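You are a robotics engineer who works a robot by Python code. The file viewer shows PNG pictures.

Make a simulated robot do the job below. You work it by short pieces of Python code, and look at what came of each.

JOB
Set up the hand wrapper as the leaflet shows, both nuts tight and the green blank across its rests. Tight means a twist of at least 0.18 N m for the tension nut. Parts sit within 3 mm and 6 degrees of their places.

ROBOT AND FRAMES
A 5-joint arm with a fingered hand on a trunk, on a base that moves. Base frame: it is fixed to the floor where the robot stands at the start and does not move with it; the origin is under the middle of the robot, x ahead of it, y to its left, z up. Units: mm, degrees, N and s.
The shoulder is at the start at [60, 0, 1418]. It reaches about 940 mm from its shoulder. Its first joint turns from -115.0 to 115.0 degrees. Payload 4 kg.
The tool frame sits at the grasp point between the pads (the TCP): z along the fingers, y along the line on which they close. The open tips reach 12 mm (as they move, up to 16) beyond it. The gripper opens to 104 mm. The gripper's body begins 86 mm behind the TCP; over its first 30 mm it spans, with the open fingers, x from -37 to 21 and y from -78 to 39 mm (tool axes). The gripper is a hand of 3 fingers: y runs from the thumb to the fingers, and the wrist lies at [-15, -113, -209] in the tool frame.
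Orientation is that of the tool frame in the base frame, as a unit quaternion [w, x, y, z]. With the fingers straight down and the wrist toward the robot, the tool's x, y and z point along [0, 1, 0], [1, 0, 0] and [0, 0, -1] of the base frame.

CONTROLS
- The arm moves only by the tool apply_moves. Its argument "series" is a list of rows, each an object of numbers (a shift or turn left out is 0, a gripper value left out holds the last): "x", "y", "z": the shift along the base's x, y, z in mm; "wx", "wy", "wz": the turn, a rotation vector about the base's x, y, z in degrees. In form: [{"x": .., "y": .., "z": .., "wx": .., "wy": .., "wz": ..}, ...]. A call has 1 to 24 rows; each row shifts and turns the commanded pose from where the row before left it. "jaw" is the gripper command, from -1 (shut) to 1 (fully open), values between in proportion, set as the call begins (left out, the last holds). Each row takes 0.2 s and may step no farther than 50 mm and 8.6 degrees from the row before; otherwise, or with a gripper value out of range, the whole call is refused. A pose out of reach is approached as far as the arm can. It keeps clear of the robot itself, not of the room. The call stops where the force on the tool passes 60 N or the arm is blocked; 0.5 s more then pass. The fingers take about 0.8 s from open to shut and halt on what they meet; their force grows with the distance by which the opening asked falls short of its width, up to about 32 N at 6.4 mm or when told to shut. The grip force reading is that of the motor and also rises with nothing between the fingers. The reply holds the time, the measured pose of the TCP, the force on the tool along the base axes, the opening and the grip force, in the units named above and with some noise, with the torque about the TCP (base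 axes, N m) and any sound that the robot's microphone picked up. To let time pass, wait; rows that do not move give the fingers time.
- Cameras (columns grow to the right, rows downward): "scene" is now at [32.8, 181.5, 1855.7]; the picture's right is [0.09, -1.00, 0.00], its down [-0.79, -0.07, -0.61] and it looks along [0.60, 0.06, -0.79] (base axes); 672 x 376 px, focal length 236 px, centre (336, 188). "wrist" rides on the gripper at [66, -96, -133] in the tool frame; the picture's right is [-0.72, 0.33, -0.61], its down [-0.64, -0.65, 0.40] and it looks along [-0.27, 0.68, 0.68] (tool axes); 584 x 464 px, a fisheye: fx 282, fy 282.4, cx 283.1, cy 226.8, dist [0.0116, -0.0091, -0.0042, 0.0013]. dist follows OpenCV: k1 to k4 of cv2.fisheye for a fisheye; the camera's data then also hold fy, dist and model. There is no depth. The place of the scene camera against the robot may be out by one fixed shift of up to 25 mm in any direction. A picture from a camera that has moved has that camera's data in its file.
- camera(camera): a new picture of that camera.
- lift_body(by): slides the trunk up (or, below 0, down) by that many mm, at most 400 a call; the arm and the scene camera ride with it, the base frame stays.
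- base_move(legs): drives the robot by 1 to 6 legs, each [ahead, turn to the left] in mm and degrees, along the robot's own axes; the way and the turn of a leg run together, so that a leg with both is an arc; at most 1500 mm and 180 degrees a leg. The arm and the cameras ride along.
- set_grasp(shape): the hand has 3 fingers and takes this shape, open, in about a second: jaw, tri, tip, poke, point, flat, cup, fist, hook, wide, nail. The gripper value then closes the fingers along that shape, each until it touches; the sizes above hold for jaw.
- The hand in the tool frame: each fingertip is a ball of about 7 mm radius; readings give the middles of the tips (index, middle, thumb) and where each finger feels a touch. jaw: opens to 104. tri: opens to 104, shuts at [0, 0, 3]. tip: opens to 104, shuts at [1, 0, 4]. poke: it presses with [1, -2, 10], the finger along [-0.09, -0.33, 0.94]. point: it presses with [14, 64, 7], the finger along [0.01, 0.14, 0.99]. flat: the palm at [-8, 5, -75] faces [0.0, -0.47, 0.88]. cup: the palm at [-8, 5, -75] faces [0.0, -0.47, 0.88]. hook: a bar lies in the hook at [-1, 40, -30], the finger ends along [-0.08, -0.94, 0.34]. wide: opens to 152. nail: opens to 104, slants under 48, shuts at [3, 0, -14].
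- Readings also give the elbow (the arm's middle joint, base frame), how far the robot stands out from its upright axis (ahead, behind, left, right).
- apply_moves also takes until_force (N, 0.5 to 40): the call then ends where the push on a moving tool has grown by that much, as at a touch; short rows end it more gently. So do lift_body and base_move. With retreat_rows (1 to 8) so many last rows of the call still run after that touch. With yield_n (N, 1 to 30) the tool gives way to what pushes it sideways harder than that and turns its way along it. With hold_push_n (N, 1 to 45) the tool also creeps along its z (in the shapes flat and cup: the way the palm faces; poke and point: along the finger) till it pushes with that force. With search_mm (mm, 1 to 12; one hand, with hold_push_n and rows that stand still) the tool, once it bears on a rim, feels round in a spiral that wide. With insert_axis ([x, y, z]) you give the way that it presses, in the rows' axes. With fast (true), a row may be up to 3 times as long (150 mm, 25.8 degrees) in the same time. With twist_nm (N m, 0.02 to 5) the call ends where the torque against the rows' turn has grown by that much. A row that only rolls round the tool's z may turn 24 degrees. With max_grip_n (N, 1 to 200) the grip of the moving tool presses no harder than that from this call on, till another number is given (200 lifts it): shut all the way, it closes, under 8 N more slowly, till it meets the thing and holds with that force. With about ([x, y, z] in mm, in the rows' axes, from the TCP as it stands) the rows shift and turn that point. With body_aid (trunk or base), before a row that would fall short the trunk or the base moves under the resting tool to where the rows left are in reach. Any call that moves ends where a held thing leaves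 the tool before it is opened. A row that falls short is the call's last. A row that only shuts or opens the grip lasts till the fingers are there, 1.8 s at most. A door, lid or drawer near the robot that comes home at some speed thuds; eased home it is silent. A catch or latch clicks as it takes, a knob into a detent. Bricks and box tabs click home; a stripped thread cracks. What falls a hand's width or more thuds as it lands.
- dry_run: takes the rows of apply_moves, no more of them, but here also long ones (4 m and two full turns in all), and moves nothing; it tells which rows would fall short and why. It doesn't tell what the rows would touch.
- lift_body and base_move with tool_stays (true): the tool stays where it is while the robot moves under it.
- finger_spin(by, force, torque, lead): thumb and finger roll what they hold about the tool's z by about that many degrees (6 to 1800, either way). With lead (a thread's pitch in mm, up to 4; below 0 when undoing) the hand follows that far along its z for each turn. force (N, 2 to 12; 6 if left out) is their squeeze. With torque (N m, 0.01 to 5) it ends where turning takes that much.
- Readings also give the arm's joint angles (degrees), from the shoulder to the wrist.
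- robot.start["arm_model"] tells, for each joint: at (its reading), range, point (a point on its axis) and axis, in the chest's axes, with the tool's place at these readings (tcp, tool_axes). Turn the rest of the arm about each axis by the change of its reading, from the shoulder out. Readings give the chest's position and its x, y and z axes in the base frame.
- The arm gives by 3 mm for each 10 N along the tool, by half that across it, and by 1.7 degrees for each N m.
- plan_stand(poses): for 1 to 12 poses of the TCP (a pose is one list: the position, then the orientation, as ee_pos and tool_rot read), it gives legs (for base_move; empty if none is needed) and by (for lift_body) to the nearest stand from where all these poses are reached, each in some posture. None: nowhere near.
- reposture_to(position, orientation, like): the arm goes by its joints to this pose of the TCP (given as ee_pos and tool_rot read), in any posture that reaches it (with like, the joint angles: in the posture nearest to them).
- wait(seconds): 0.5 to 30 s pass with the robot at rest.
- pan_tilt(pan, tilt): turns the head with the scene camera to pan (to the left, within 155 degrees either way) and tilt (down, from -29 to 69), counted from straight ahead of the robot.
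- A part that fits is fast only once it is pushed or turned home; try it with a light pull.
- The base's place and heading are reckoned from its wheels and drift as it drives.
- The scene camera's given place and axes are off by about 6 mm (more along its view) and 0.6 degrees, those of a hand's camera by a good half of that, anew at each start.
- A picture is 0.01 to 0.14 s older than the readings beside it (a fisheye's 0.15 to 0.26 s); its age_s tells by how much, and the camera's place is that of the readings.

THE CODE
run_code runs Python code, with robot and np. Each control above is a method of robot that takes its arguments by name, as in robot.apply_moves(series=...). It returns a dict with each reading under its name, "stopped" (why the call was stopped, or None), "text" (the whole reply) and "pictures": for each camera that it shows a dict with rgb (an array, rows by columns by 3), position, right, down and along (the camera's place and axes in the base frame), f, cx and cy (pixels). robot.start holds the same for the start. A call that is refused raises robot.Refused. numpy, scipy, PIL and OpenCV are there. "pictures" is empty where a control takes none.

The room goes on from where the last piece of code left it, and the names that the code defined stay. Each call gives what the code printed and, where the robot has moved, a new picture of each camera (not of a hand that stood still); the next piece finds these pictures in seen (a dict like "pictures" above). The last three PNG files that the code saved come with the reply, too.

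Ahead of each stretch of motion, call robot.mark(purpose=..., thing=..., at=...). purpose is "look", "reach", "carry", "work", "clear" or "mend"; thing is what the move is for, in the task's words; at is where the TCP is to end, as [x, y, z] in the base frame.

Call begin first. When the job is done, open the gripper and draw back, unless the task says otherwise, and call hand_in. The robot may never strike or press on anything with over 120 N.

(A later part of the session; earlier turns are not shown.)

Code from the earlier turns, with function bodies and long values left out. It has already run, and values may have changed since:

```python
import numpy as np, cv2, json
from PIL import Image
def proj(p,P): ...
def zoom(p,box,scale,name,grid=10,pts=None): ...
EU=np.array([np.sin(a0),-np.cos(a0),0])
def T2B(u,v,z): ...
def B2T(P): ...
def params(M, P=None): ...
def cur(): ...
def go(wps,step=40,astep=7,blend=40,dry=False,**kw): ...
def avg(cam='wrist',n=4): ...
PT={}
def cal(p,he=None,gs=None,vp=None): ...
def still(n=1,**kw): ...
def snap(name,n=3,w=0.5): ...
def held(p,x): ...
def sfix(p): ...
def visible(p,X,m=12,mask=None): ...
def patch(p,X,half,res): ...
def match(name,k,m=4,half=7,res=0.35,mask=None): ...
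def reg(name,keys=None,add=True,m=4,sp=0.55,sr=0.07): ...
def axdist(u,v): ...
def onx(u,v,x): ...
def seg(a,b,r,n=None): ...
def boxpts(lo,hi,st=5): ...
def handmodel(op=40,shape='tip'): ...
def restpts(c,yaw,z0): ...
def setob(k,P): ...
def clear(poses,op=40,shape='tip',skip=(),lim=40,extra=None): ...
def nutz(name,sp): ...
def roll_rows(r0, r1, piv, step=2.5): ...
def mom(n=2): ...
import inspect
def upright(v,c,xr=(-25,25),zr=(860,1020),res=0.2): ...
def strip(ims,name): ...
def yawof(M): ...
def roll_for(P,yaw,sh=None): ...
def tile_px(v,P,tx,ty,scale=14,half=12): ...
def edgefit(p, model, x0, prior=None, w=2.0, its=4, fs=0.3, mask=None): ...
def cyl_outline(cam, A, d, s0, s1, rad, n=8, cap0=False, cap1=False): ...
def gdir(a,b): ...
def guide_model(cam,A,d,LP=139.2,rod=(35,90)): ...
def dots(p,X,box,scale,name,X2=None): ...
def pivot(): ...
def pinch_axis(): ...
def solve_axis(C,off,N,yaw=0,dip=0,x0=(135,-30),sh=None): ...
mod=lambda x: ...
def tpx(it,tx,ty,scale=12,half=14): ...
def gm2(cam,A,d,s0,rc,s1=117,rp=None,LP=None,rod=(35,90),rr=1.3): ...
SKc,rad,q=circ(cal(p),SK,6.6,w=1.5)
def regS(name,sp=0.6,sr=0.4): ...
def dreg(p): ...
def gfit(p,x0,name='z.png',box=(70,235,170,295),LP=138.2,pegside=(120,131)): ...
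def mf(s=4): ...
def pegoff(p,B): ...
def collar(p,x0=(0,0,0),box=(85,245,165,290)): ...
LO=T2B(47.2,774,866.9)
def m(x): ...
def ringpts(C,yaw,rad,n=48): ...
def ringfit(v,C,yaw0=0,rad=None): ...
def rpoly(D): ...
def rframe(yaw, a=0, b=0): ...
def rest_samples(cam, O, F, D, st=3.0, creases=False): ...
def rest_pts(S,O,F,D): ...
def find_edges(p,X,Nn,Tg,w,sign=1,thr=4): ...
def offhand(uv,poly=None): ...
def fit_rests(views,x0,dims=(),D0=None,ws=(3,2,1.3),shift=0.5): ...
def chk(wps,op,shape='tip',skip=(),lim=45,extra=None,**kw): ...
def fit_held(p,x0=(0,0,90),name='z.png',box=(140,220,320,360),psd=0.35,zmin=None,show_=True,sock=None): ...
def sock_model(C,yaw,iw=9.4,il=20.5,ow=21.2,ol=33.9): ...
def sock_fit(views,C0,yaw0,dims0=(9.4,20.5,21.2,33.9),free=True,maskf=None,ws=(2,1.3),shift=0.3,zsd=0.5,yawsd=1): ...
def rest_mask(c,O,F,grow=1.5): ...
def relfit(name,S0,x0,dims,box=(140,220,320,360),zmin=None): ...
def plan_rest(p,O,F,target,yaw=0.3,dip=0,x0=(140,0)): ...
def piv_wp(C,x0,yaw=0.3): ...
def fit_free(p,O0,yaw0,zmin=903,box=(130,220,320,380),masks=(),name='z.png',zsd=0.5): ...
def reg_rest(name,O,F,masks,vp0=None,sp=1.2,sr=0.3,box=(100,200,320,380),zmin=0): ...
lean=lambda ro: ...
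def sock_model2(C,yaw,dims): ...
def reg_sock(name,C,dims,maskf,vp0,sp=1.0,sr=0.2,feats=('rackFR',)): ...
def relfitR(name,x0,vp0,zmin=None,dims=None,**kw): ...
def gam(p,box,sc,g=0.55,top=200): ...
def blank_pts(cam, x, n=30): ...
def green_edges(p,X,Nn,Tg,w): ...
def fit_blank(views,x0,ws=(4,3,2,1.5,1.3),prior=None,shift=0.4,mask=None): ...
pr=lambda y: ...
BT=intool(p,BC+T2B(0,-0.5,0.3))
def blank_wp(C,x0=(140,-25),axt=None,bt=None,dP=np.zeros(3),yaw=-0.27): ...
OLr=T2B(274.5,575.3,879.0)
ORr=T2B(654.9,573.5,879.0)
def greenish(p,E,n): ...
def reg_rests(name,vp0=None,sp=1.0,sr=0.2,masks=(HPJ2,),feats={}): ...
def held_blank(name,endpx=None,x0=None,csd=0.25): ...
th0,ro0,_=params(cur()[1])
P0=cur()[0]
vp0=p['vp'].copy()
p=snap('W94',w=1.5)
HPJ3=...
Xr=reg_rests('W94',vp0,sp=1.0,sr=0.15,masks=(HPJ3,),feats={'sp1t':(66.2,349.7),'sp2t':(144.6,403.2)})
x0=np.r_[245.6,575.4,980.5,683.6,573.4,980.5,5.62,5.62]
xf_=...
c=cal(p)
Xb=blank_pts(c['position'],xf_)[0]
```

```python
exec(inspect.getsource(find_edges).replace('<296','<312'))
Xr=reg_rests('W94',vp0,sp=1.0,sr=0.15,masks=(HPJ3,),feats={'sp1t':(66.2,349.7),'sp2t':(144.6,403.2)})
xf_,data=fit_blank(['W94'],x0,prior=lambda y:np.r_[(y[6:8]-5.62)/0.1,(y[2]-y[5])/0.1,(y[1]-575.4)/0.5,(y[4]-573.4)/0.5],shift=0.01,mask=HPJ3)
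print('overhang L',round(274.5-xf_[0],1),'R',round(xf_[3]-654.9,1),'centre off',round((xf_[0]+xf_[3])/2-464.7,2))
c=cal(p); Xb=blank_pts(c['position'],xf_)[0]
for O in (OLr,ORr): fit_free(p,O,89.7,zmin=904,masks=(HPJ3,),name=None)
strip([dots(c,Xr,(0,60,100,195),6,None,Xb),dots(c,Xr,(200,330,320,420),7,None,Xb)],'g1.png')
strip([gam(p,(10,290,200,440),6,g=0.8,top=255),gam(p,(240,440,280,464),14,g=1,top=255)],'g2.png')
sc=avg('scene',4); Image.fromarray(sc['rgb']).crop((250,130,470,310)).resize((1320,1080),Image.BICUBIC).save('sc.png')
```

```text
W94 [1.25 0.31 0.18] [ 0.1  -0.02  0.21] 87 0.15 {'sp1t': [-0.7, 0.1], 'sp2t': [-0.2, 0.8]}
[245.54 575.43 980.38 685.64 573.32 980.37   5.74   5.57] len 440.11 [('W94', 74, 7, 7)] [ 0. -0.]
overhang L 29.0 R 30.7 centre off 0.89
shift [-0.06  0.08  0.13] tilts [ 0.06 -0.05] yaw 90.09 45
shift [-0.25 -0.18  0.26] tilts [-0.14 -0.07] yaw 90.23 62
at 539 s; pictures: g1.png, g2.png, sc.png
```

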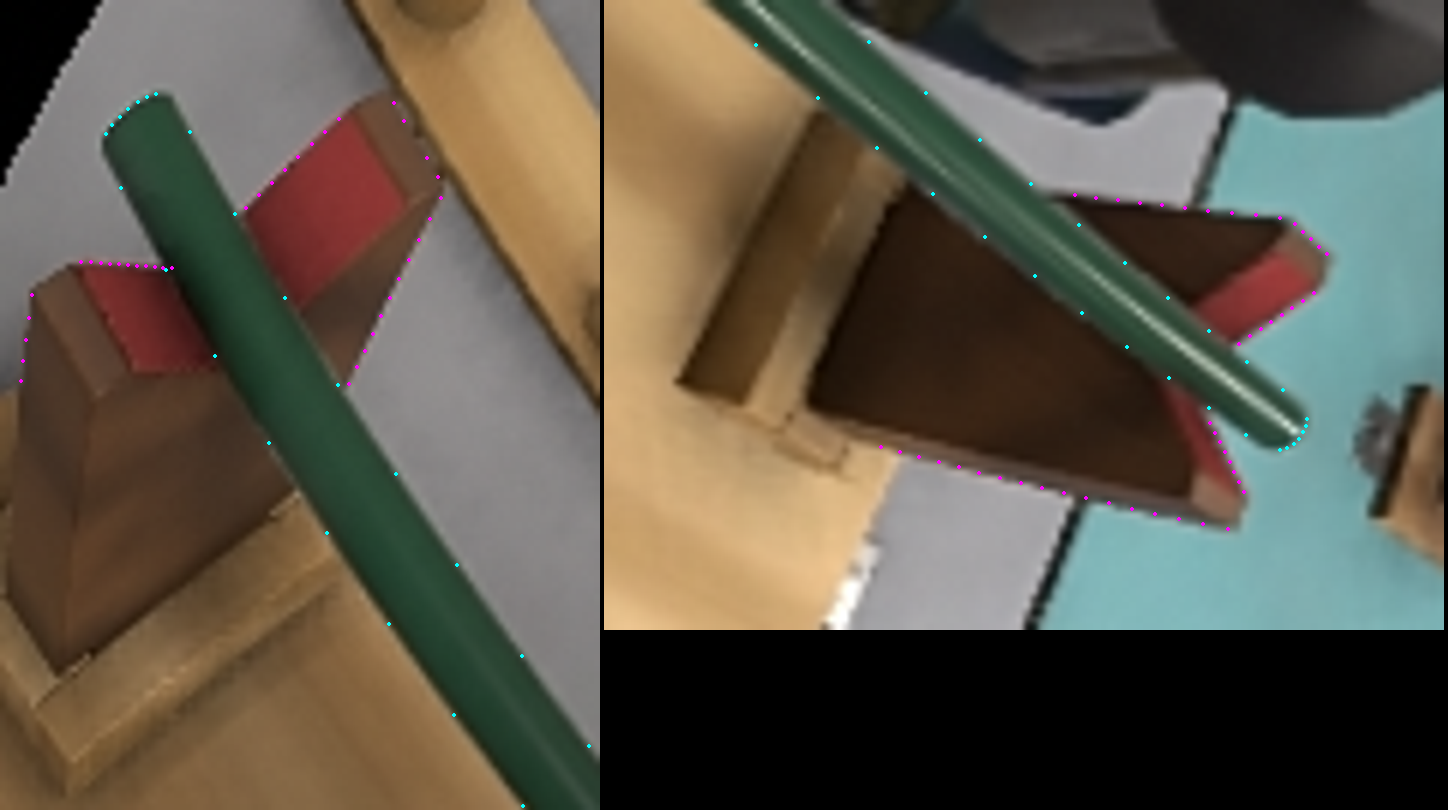

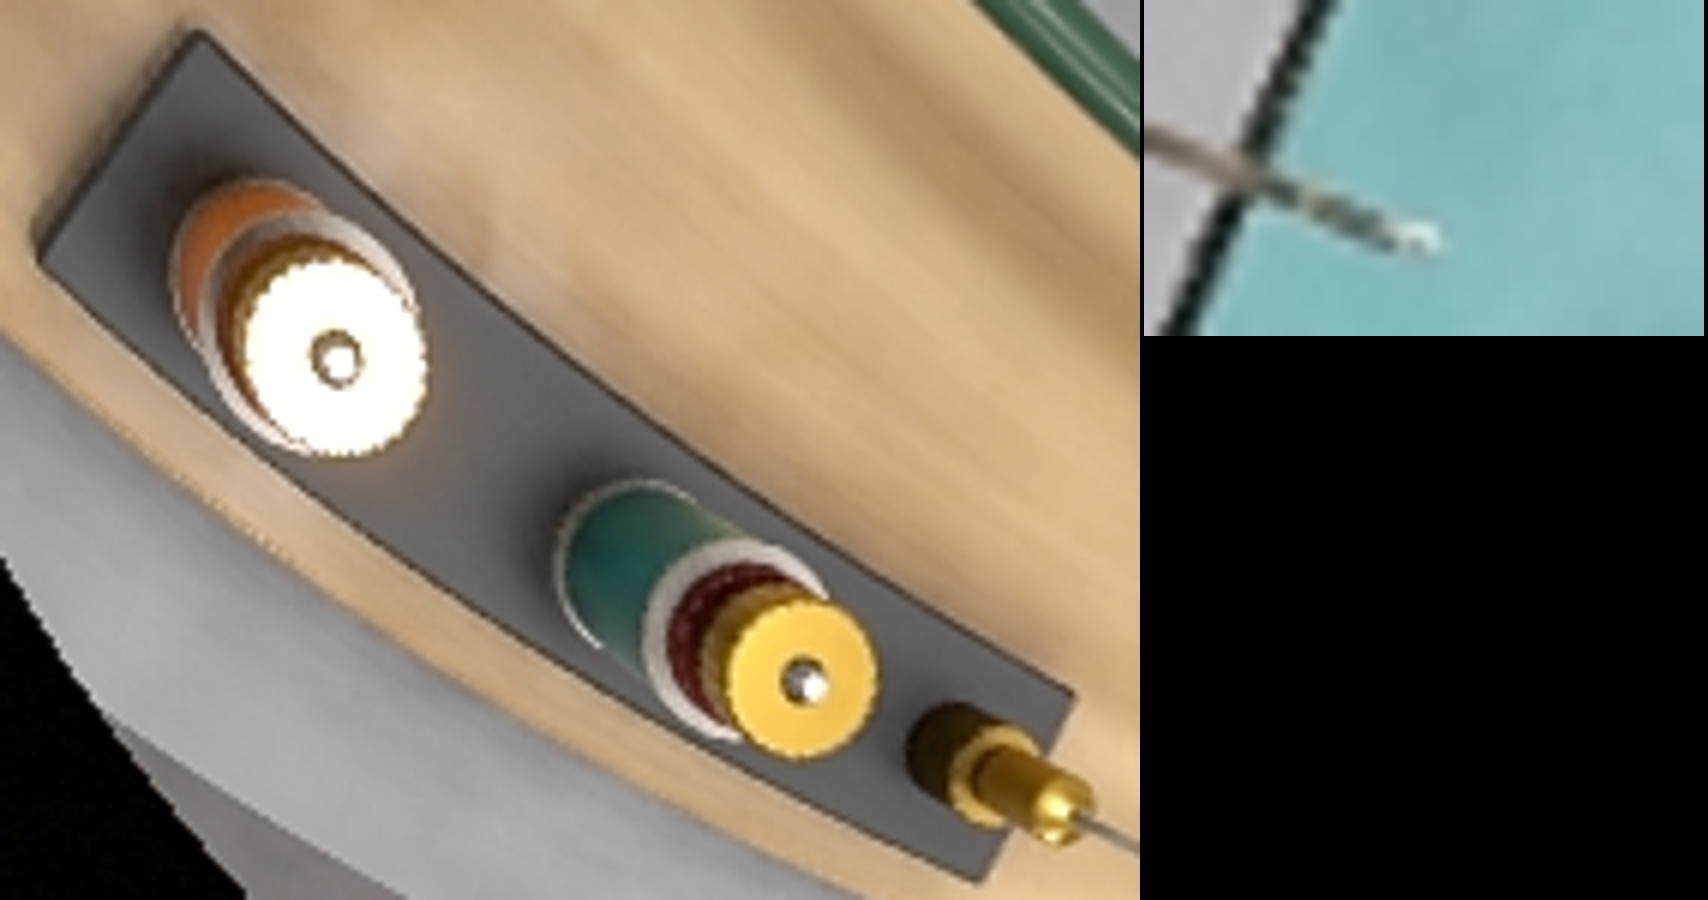

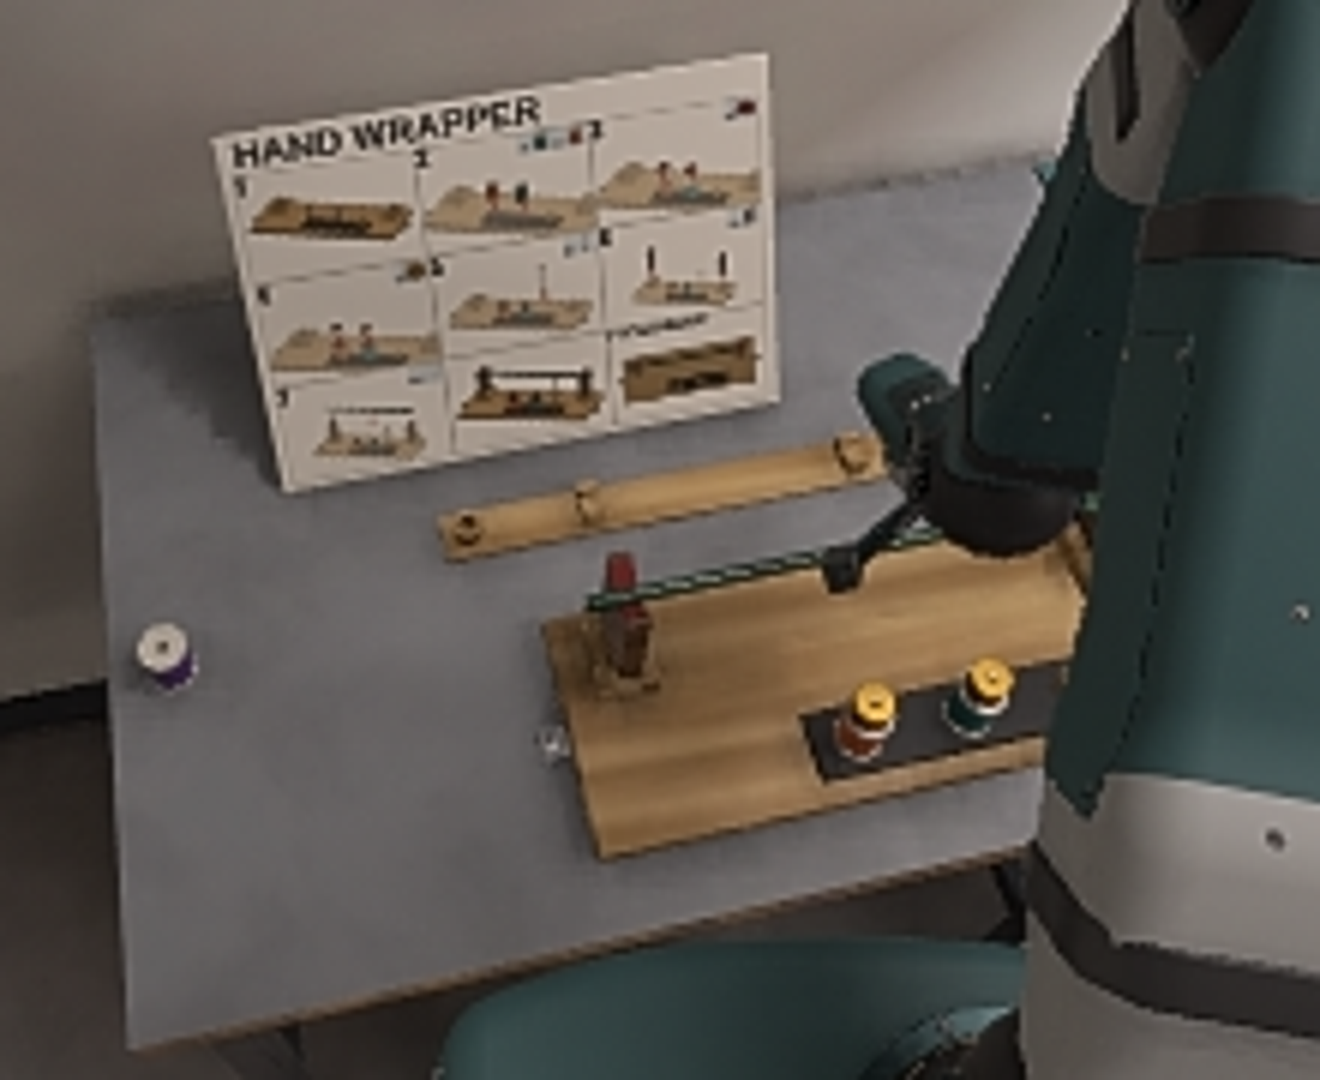

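```python
th0,ro0,_=params(cur()[1]); P0=cur()[0]
wps=[(P0+[0,0,70],th0,ro0)]
robot.mark(purpose='clear',thing='green blank',at=wps[0][0].round(1).tolist())
if chk(wps,104,'jaw',skip=('blank',),lim=80,step=25):
    r=go(wps,step=25,jaw=1)
    p=snap('W95',w=1.5); Image.fromarray(p['rgb']).resize((1168,928),Image.BICUBIC).save('g1.png')
```

```text
4 q2 31.2 42.7 elbow 134.1 137.4 wrist -38.0 -29.8 {}
{'t': 540.4, 'stopped': None, 'ee_pos': [737.8, -54.4, 1147.6], 'ft_force': [0.0, -0.2, 0.2], 'moment': [0.01, -0.01, 0.04], 'grip_width': 103.5, 'finger_force': 0.1, 'fingertips': [[6.2, 58.5, 2.7], [-11.2, 58.9, 4.2], [0.1, -59.8, 2.2]], 'joint angles': [10.4, 31.0, 0.0, 137.3, 0.0, -29.5, -29.6]}
   ["joints allow a turn about the tool's z of: [0.0, 0.0]"]
at 542 s; pictures: scene, wrist, g1.png
```

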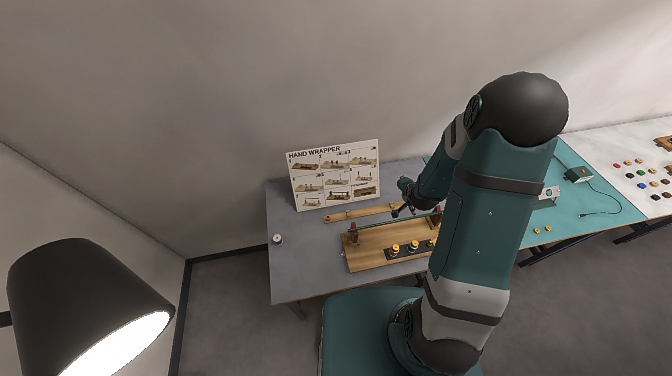

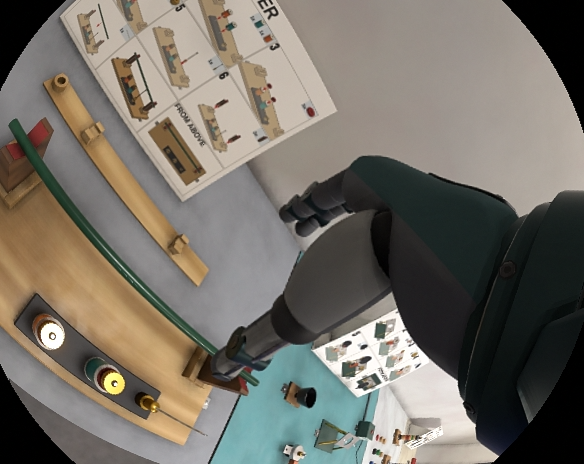

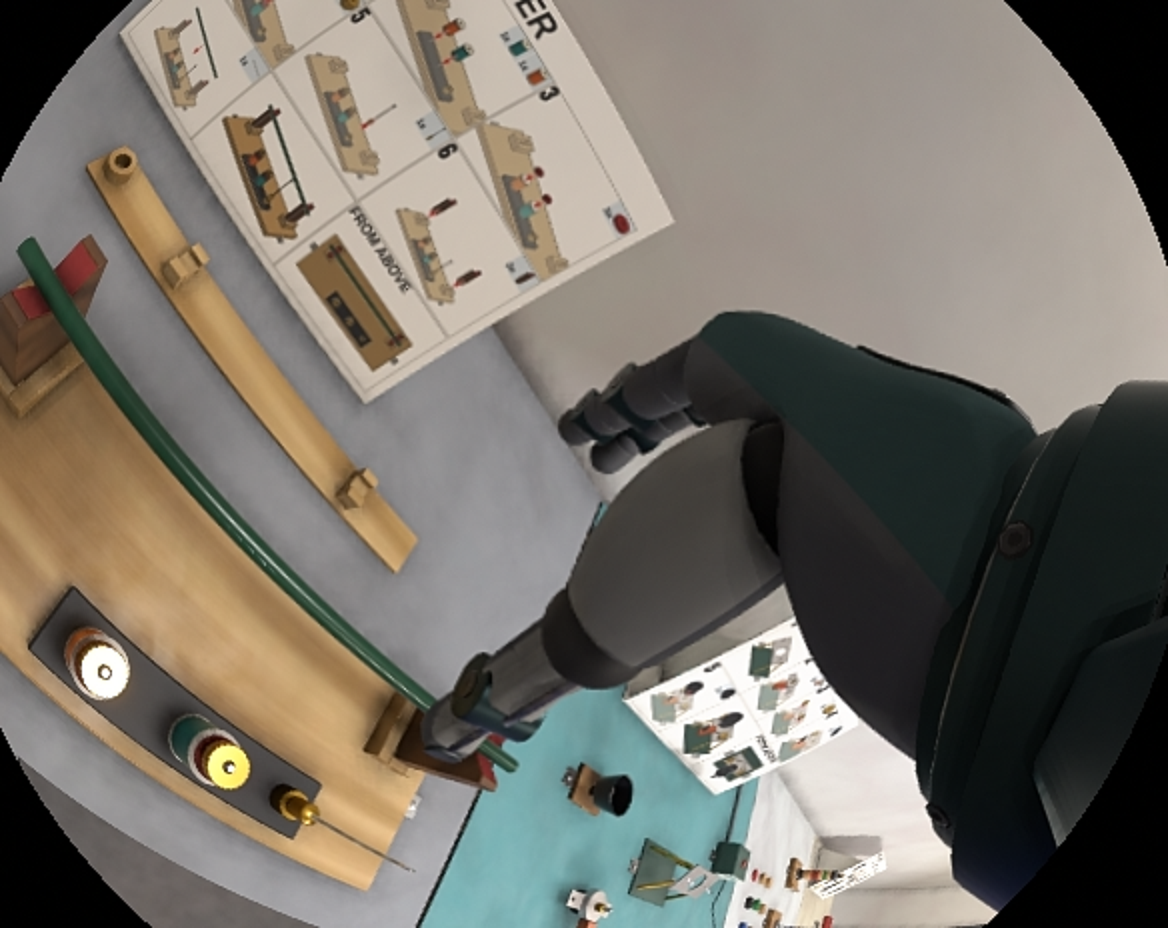

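Request:
hand_in()

```text
Handed in.
```

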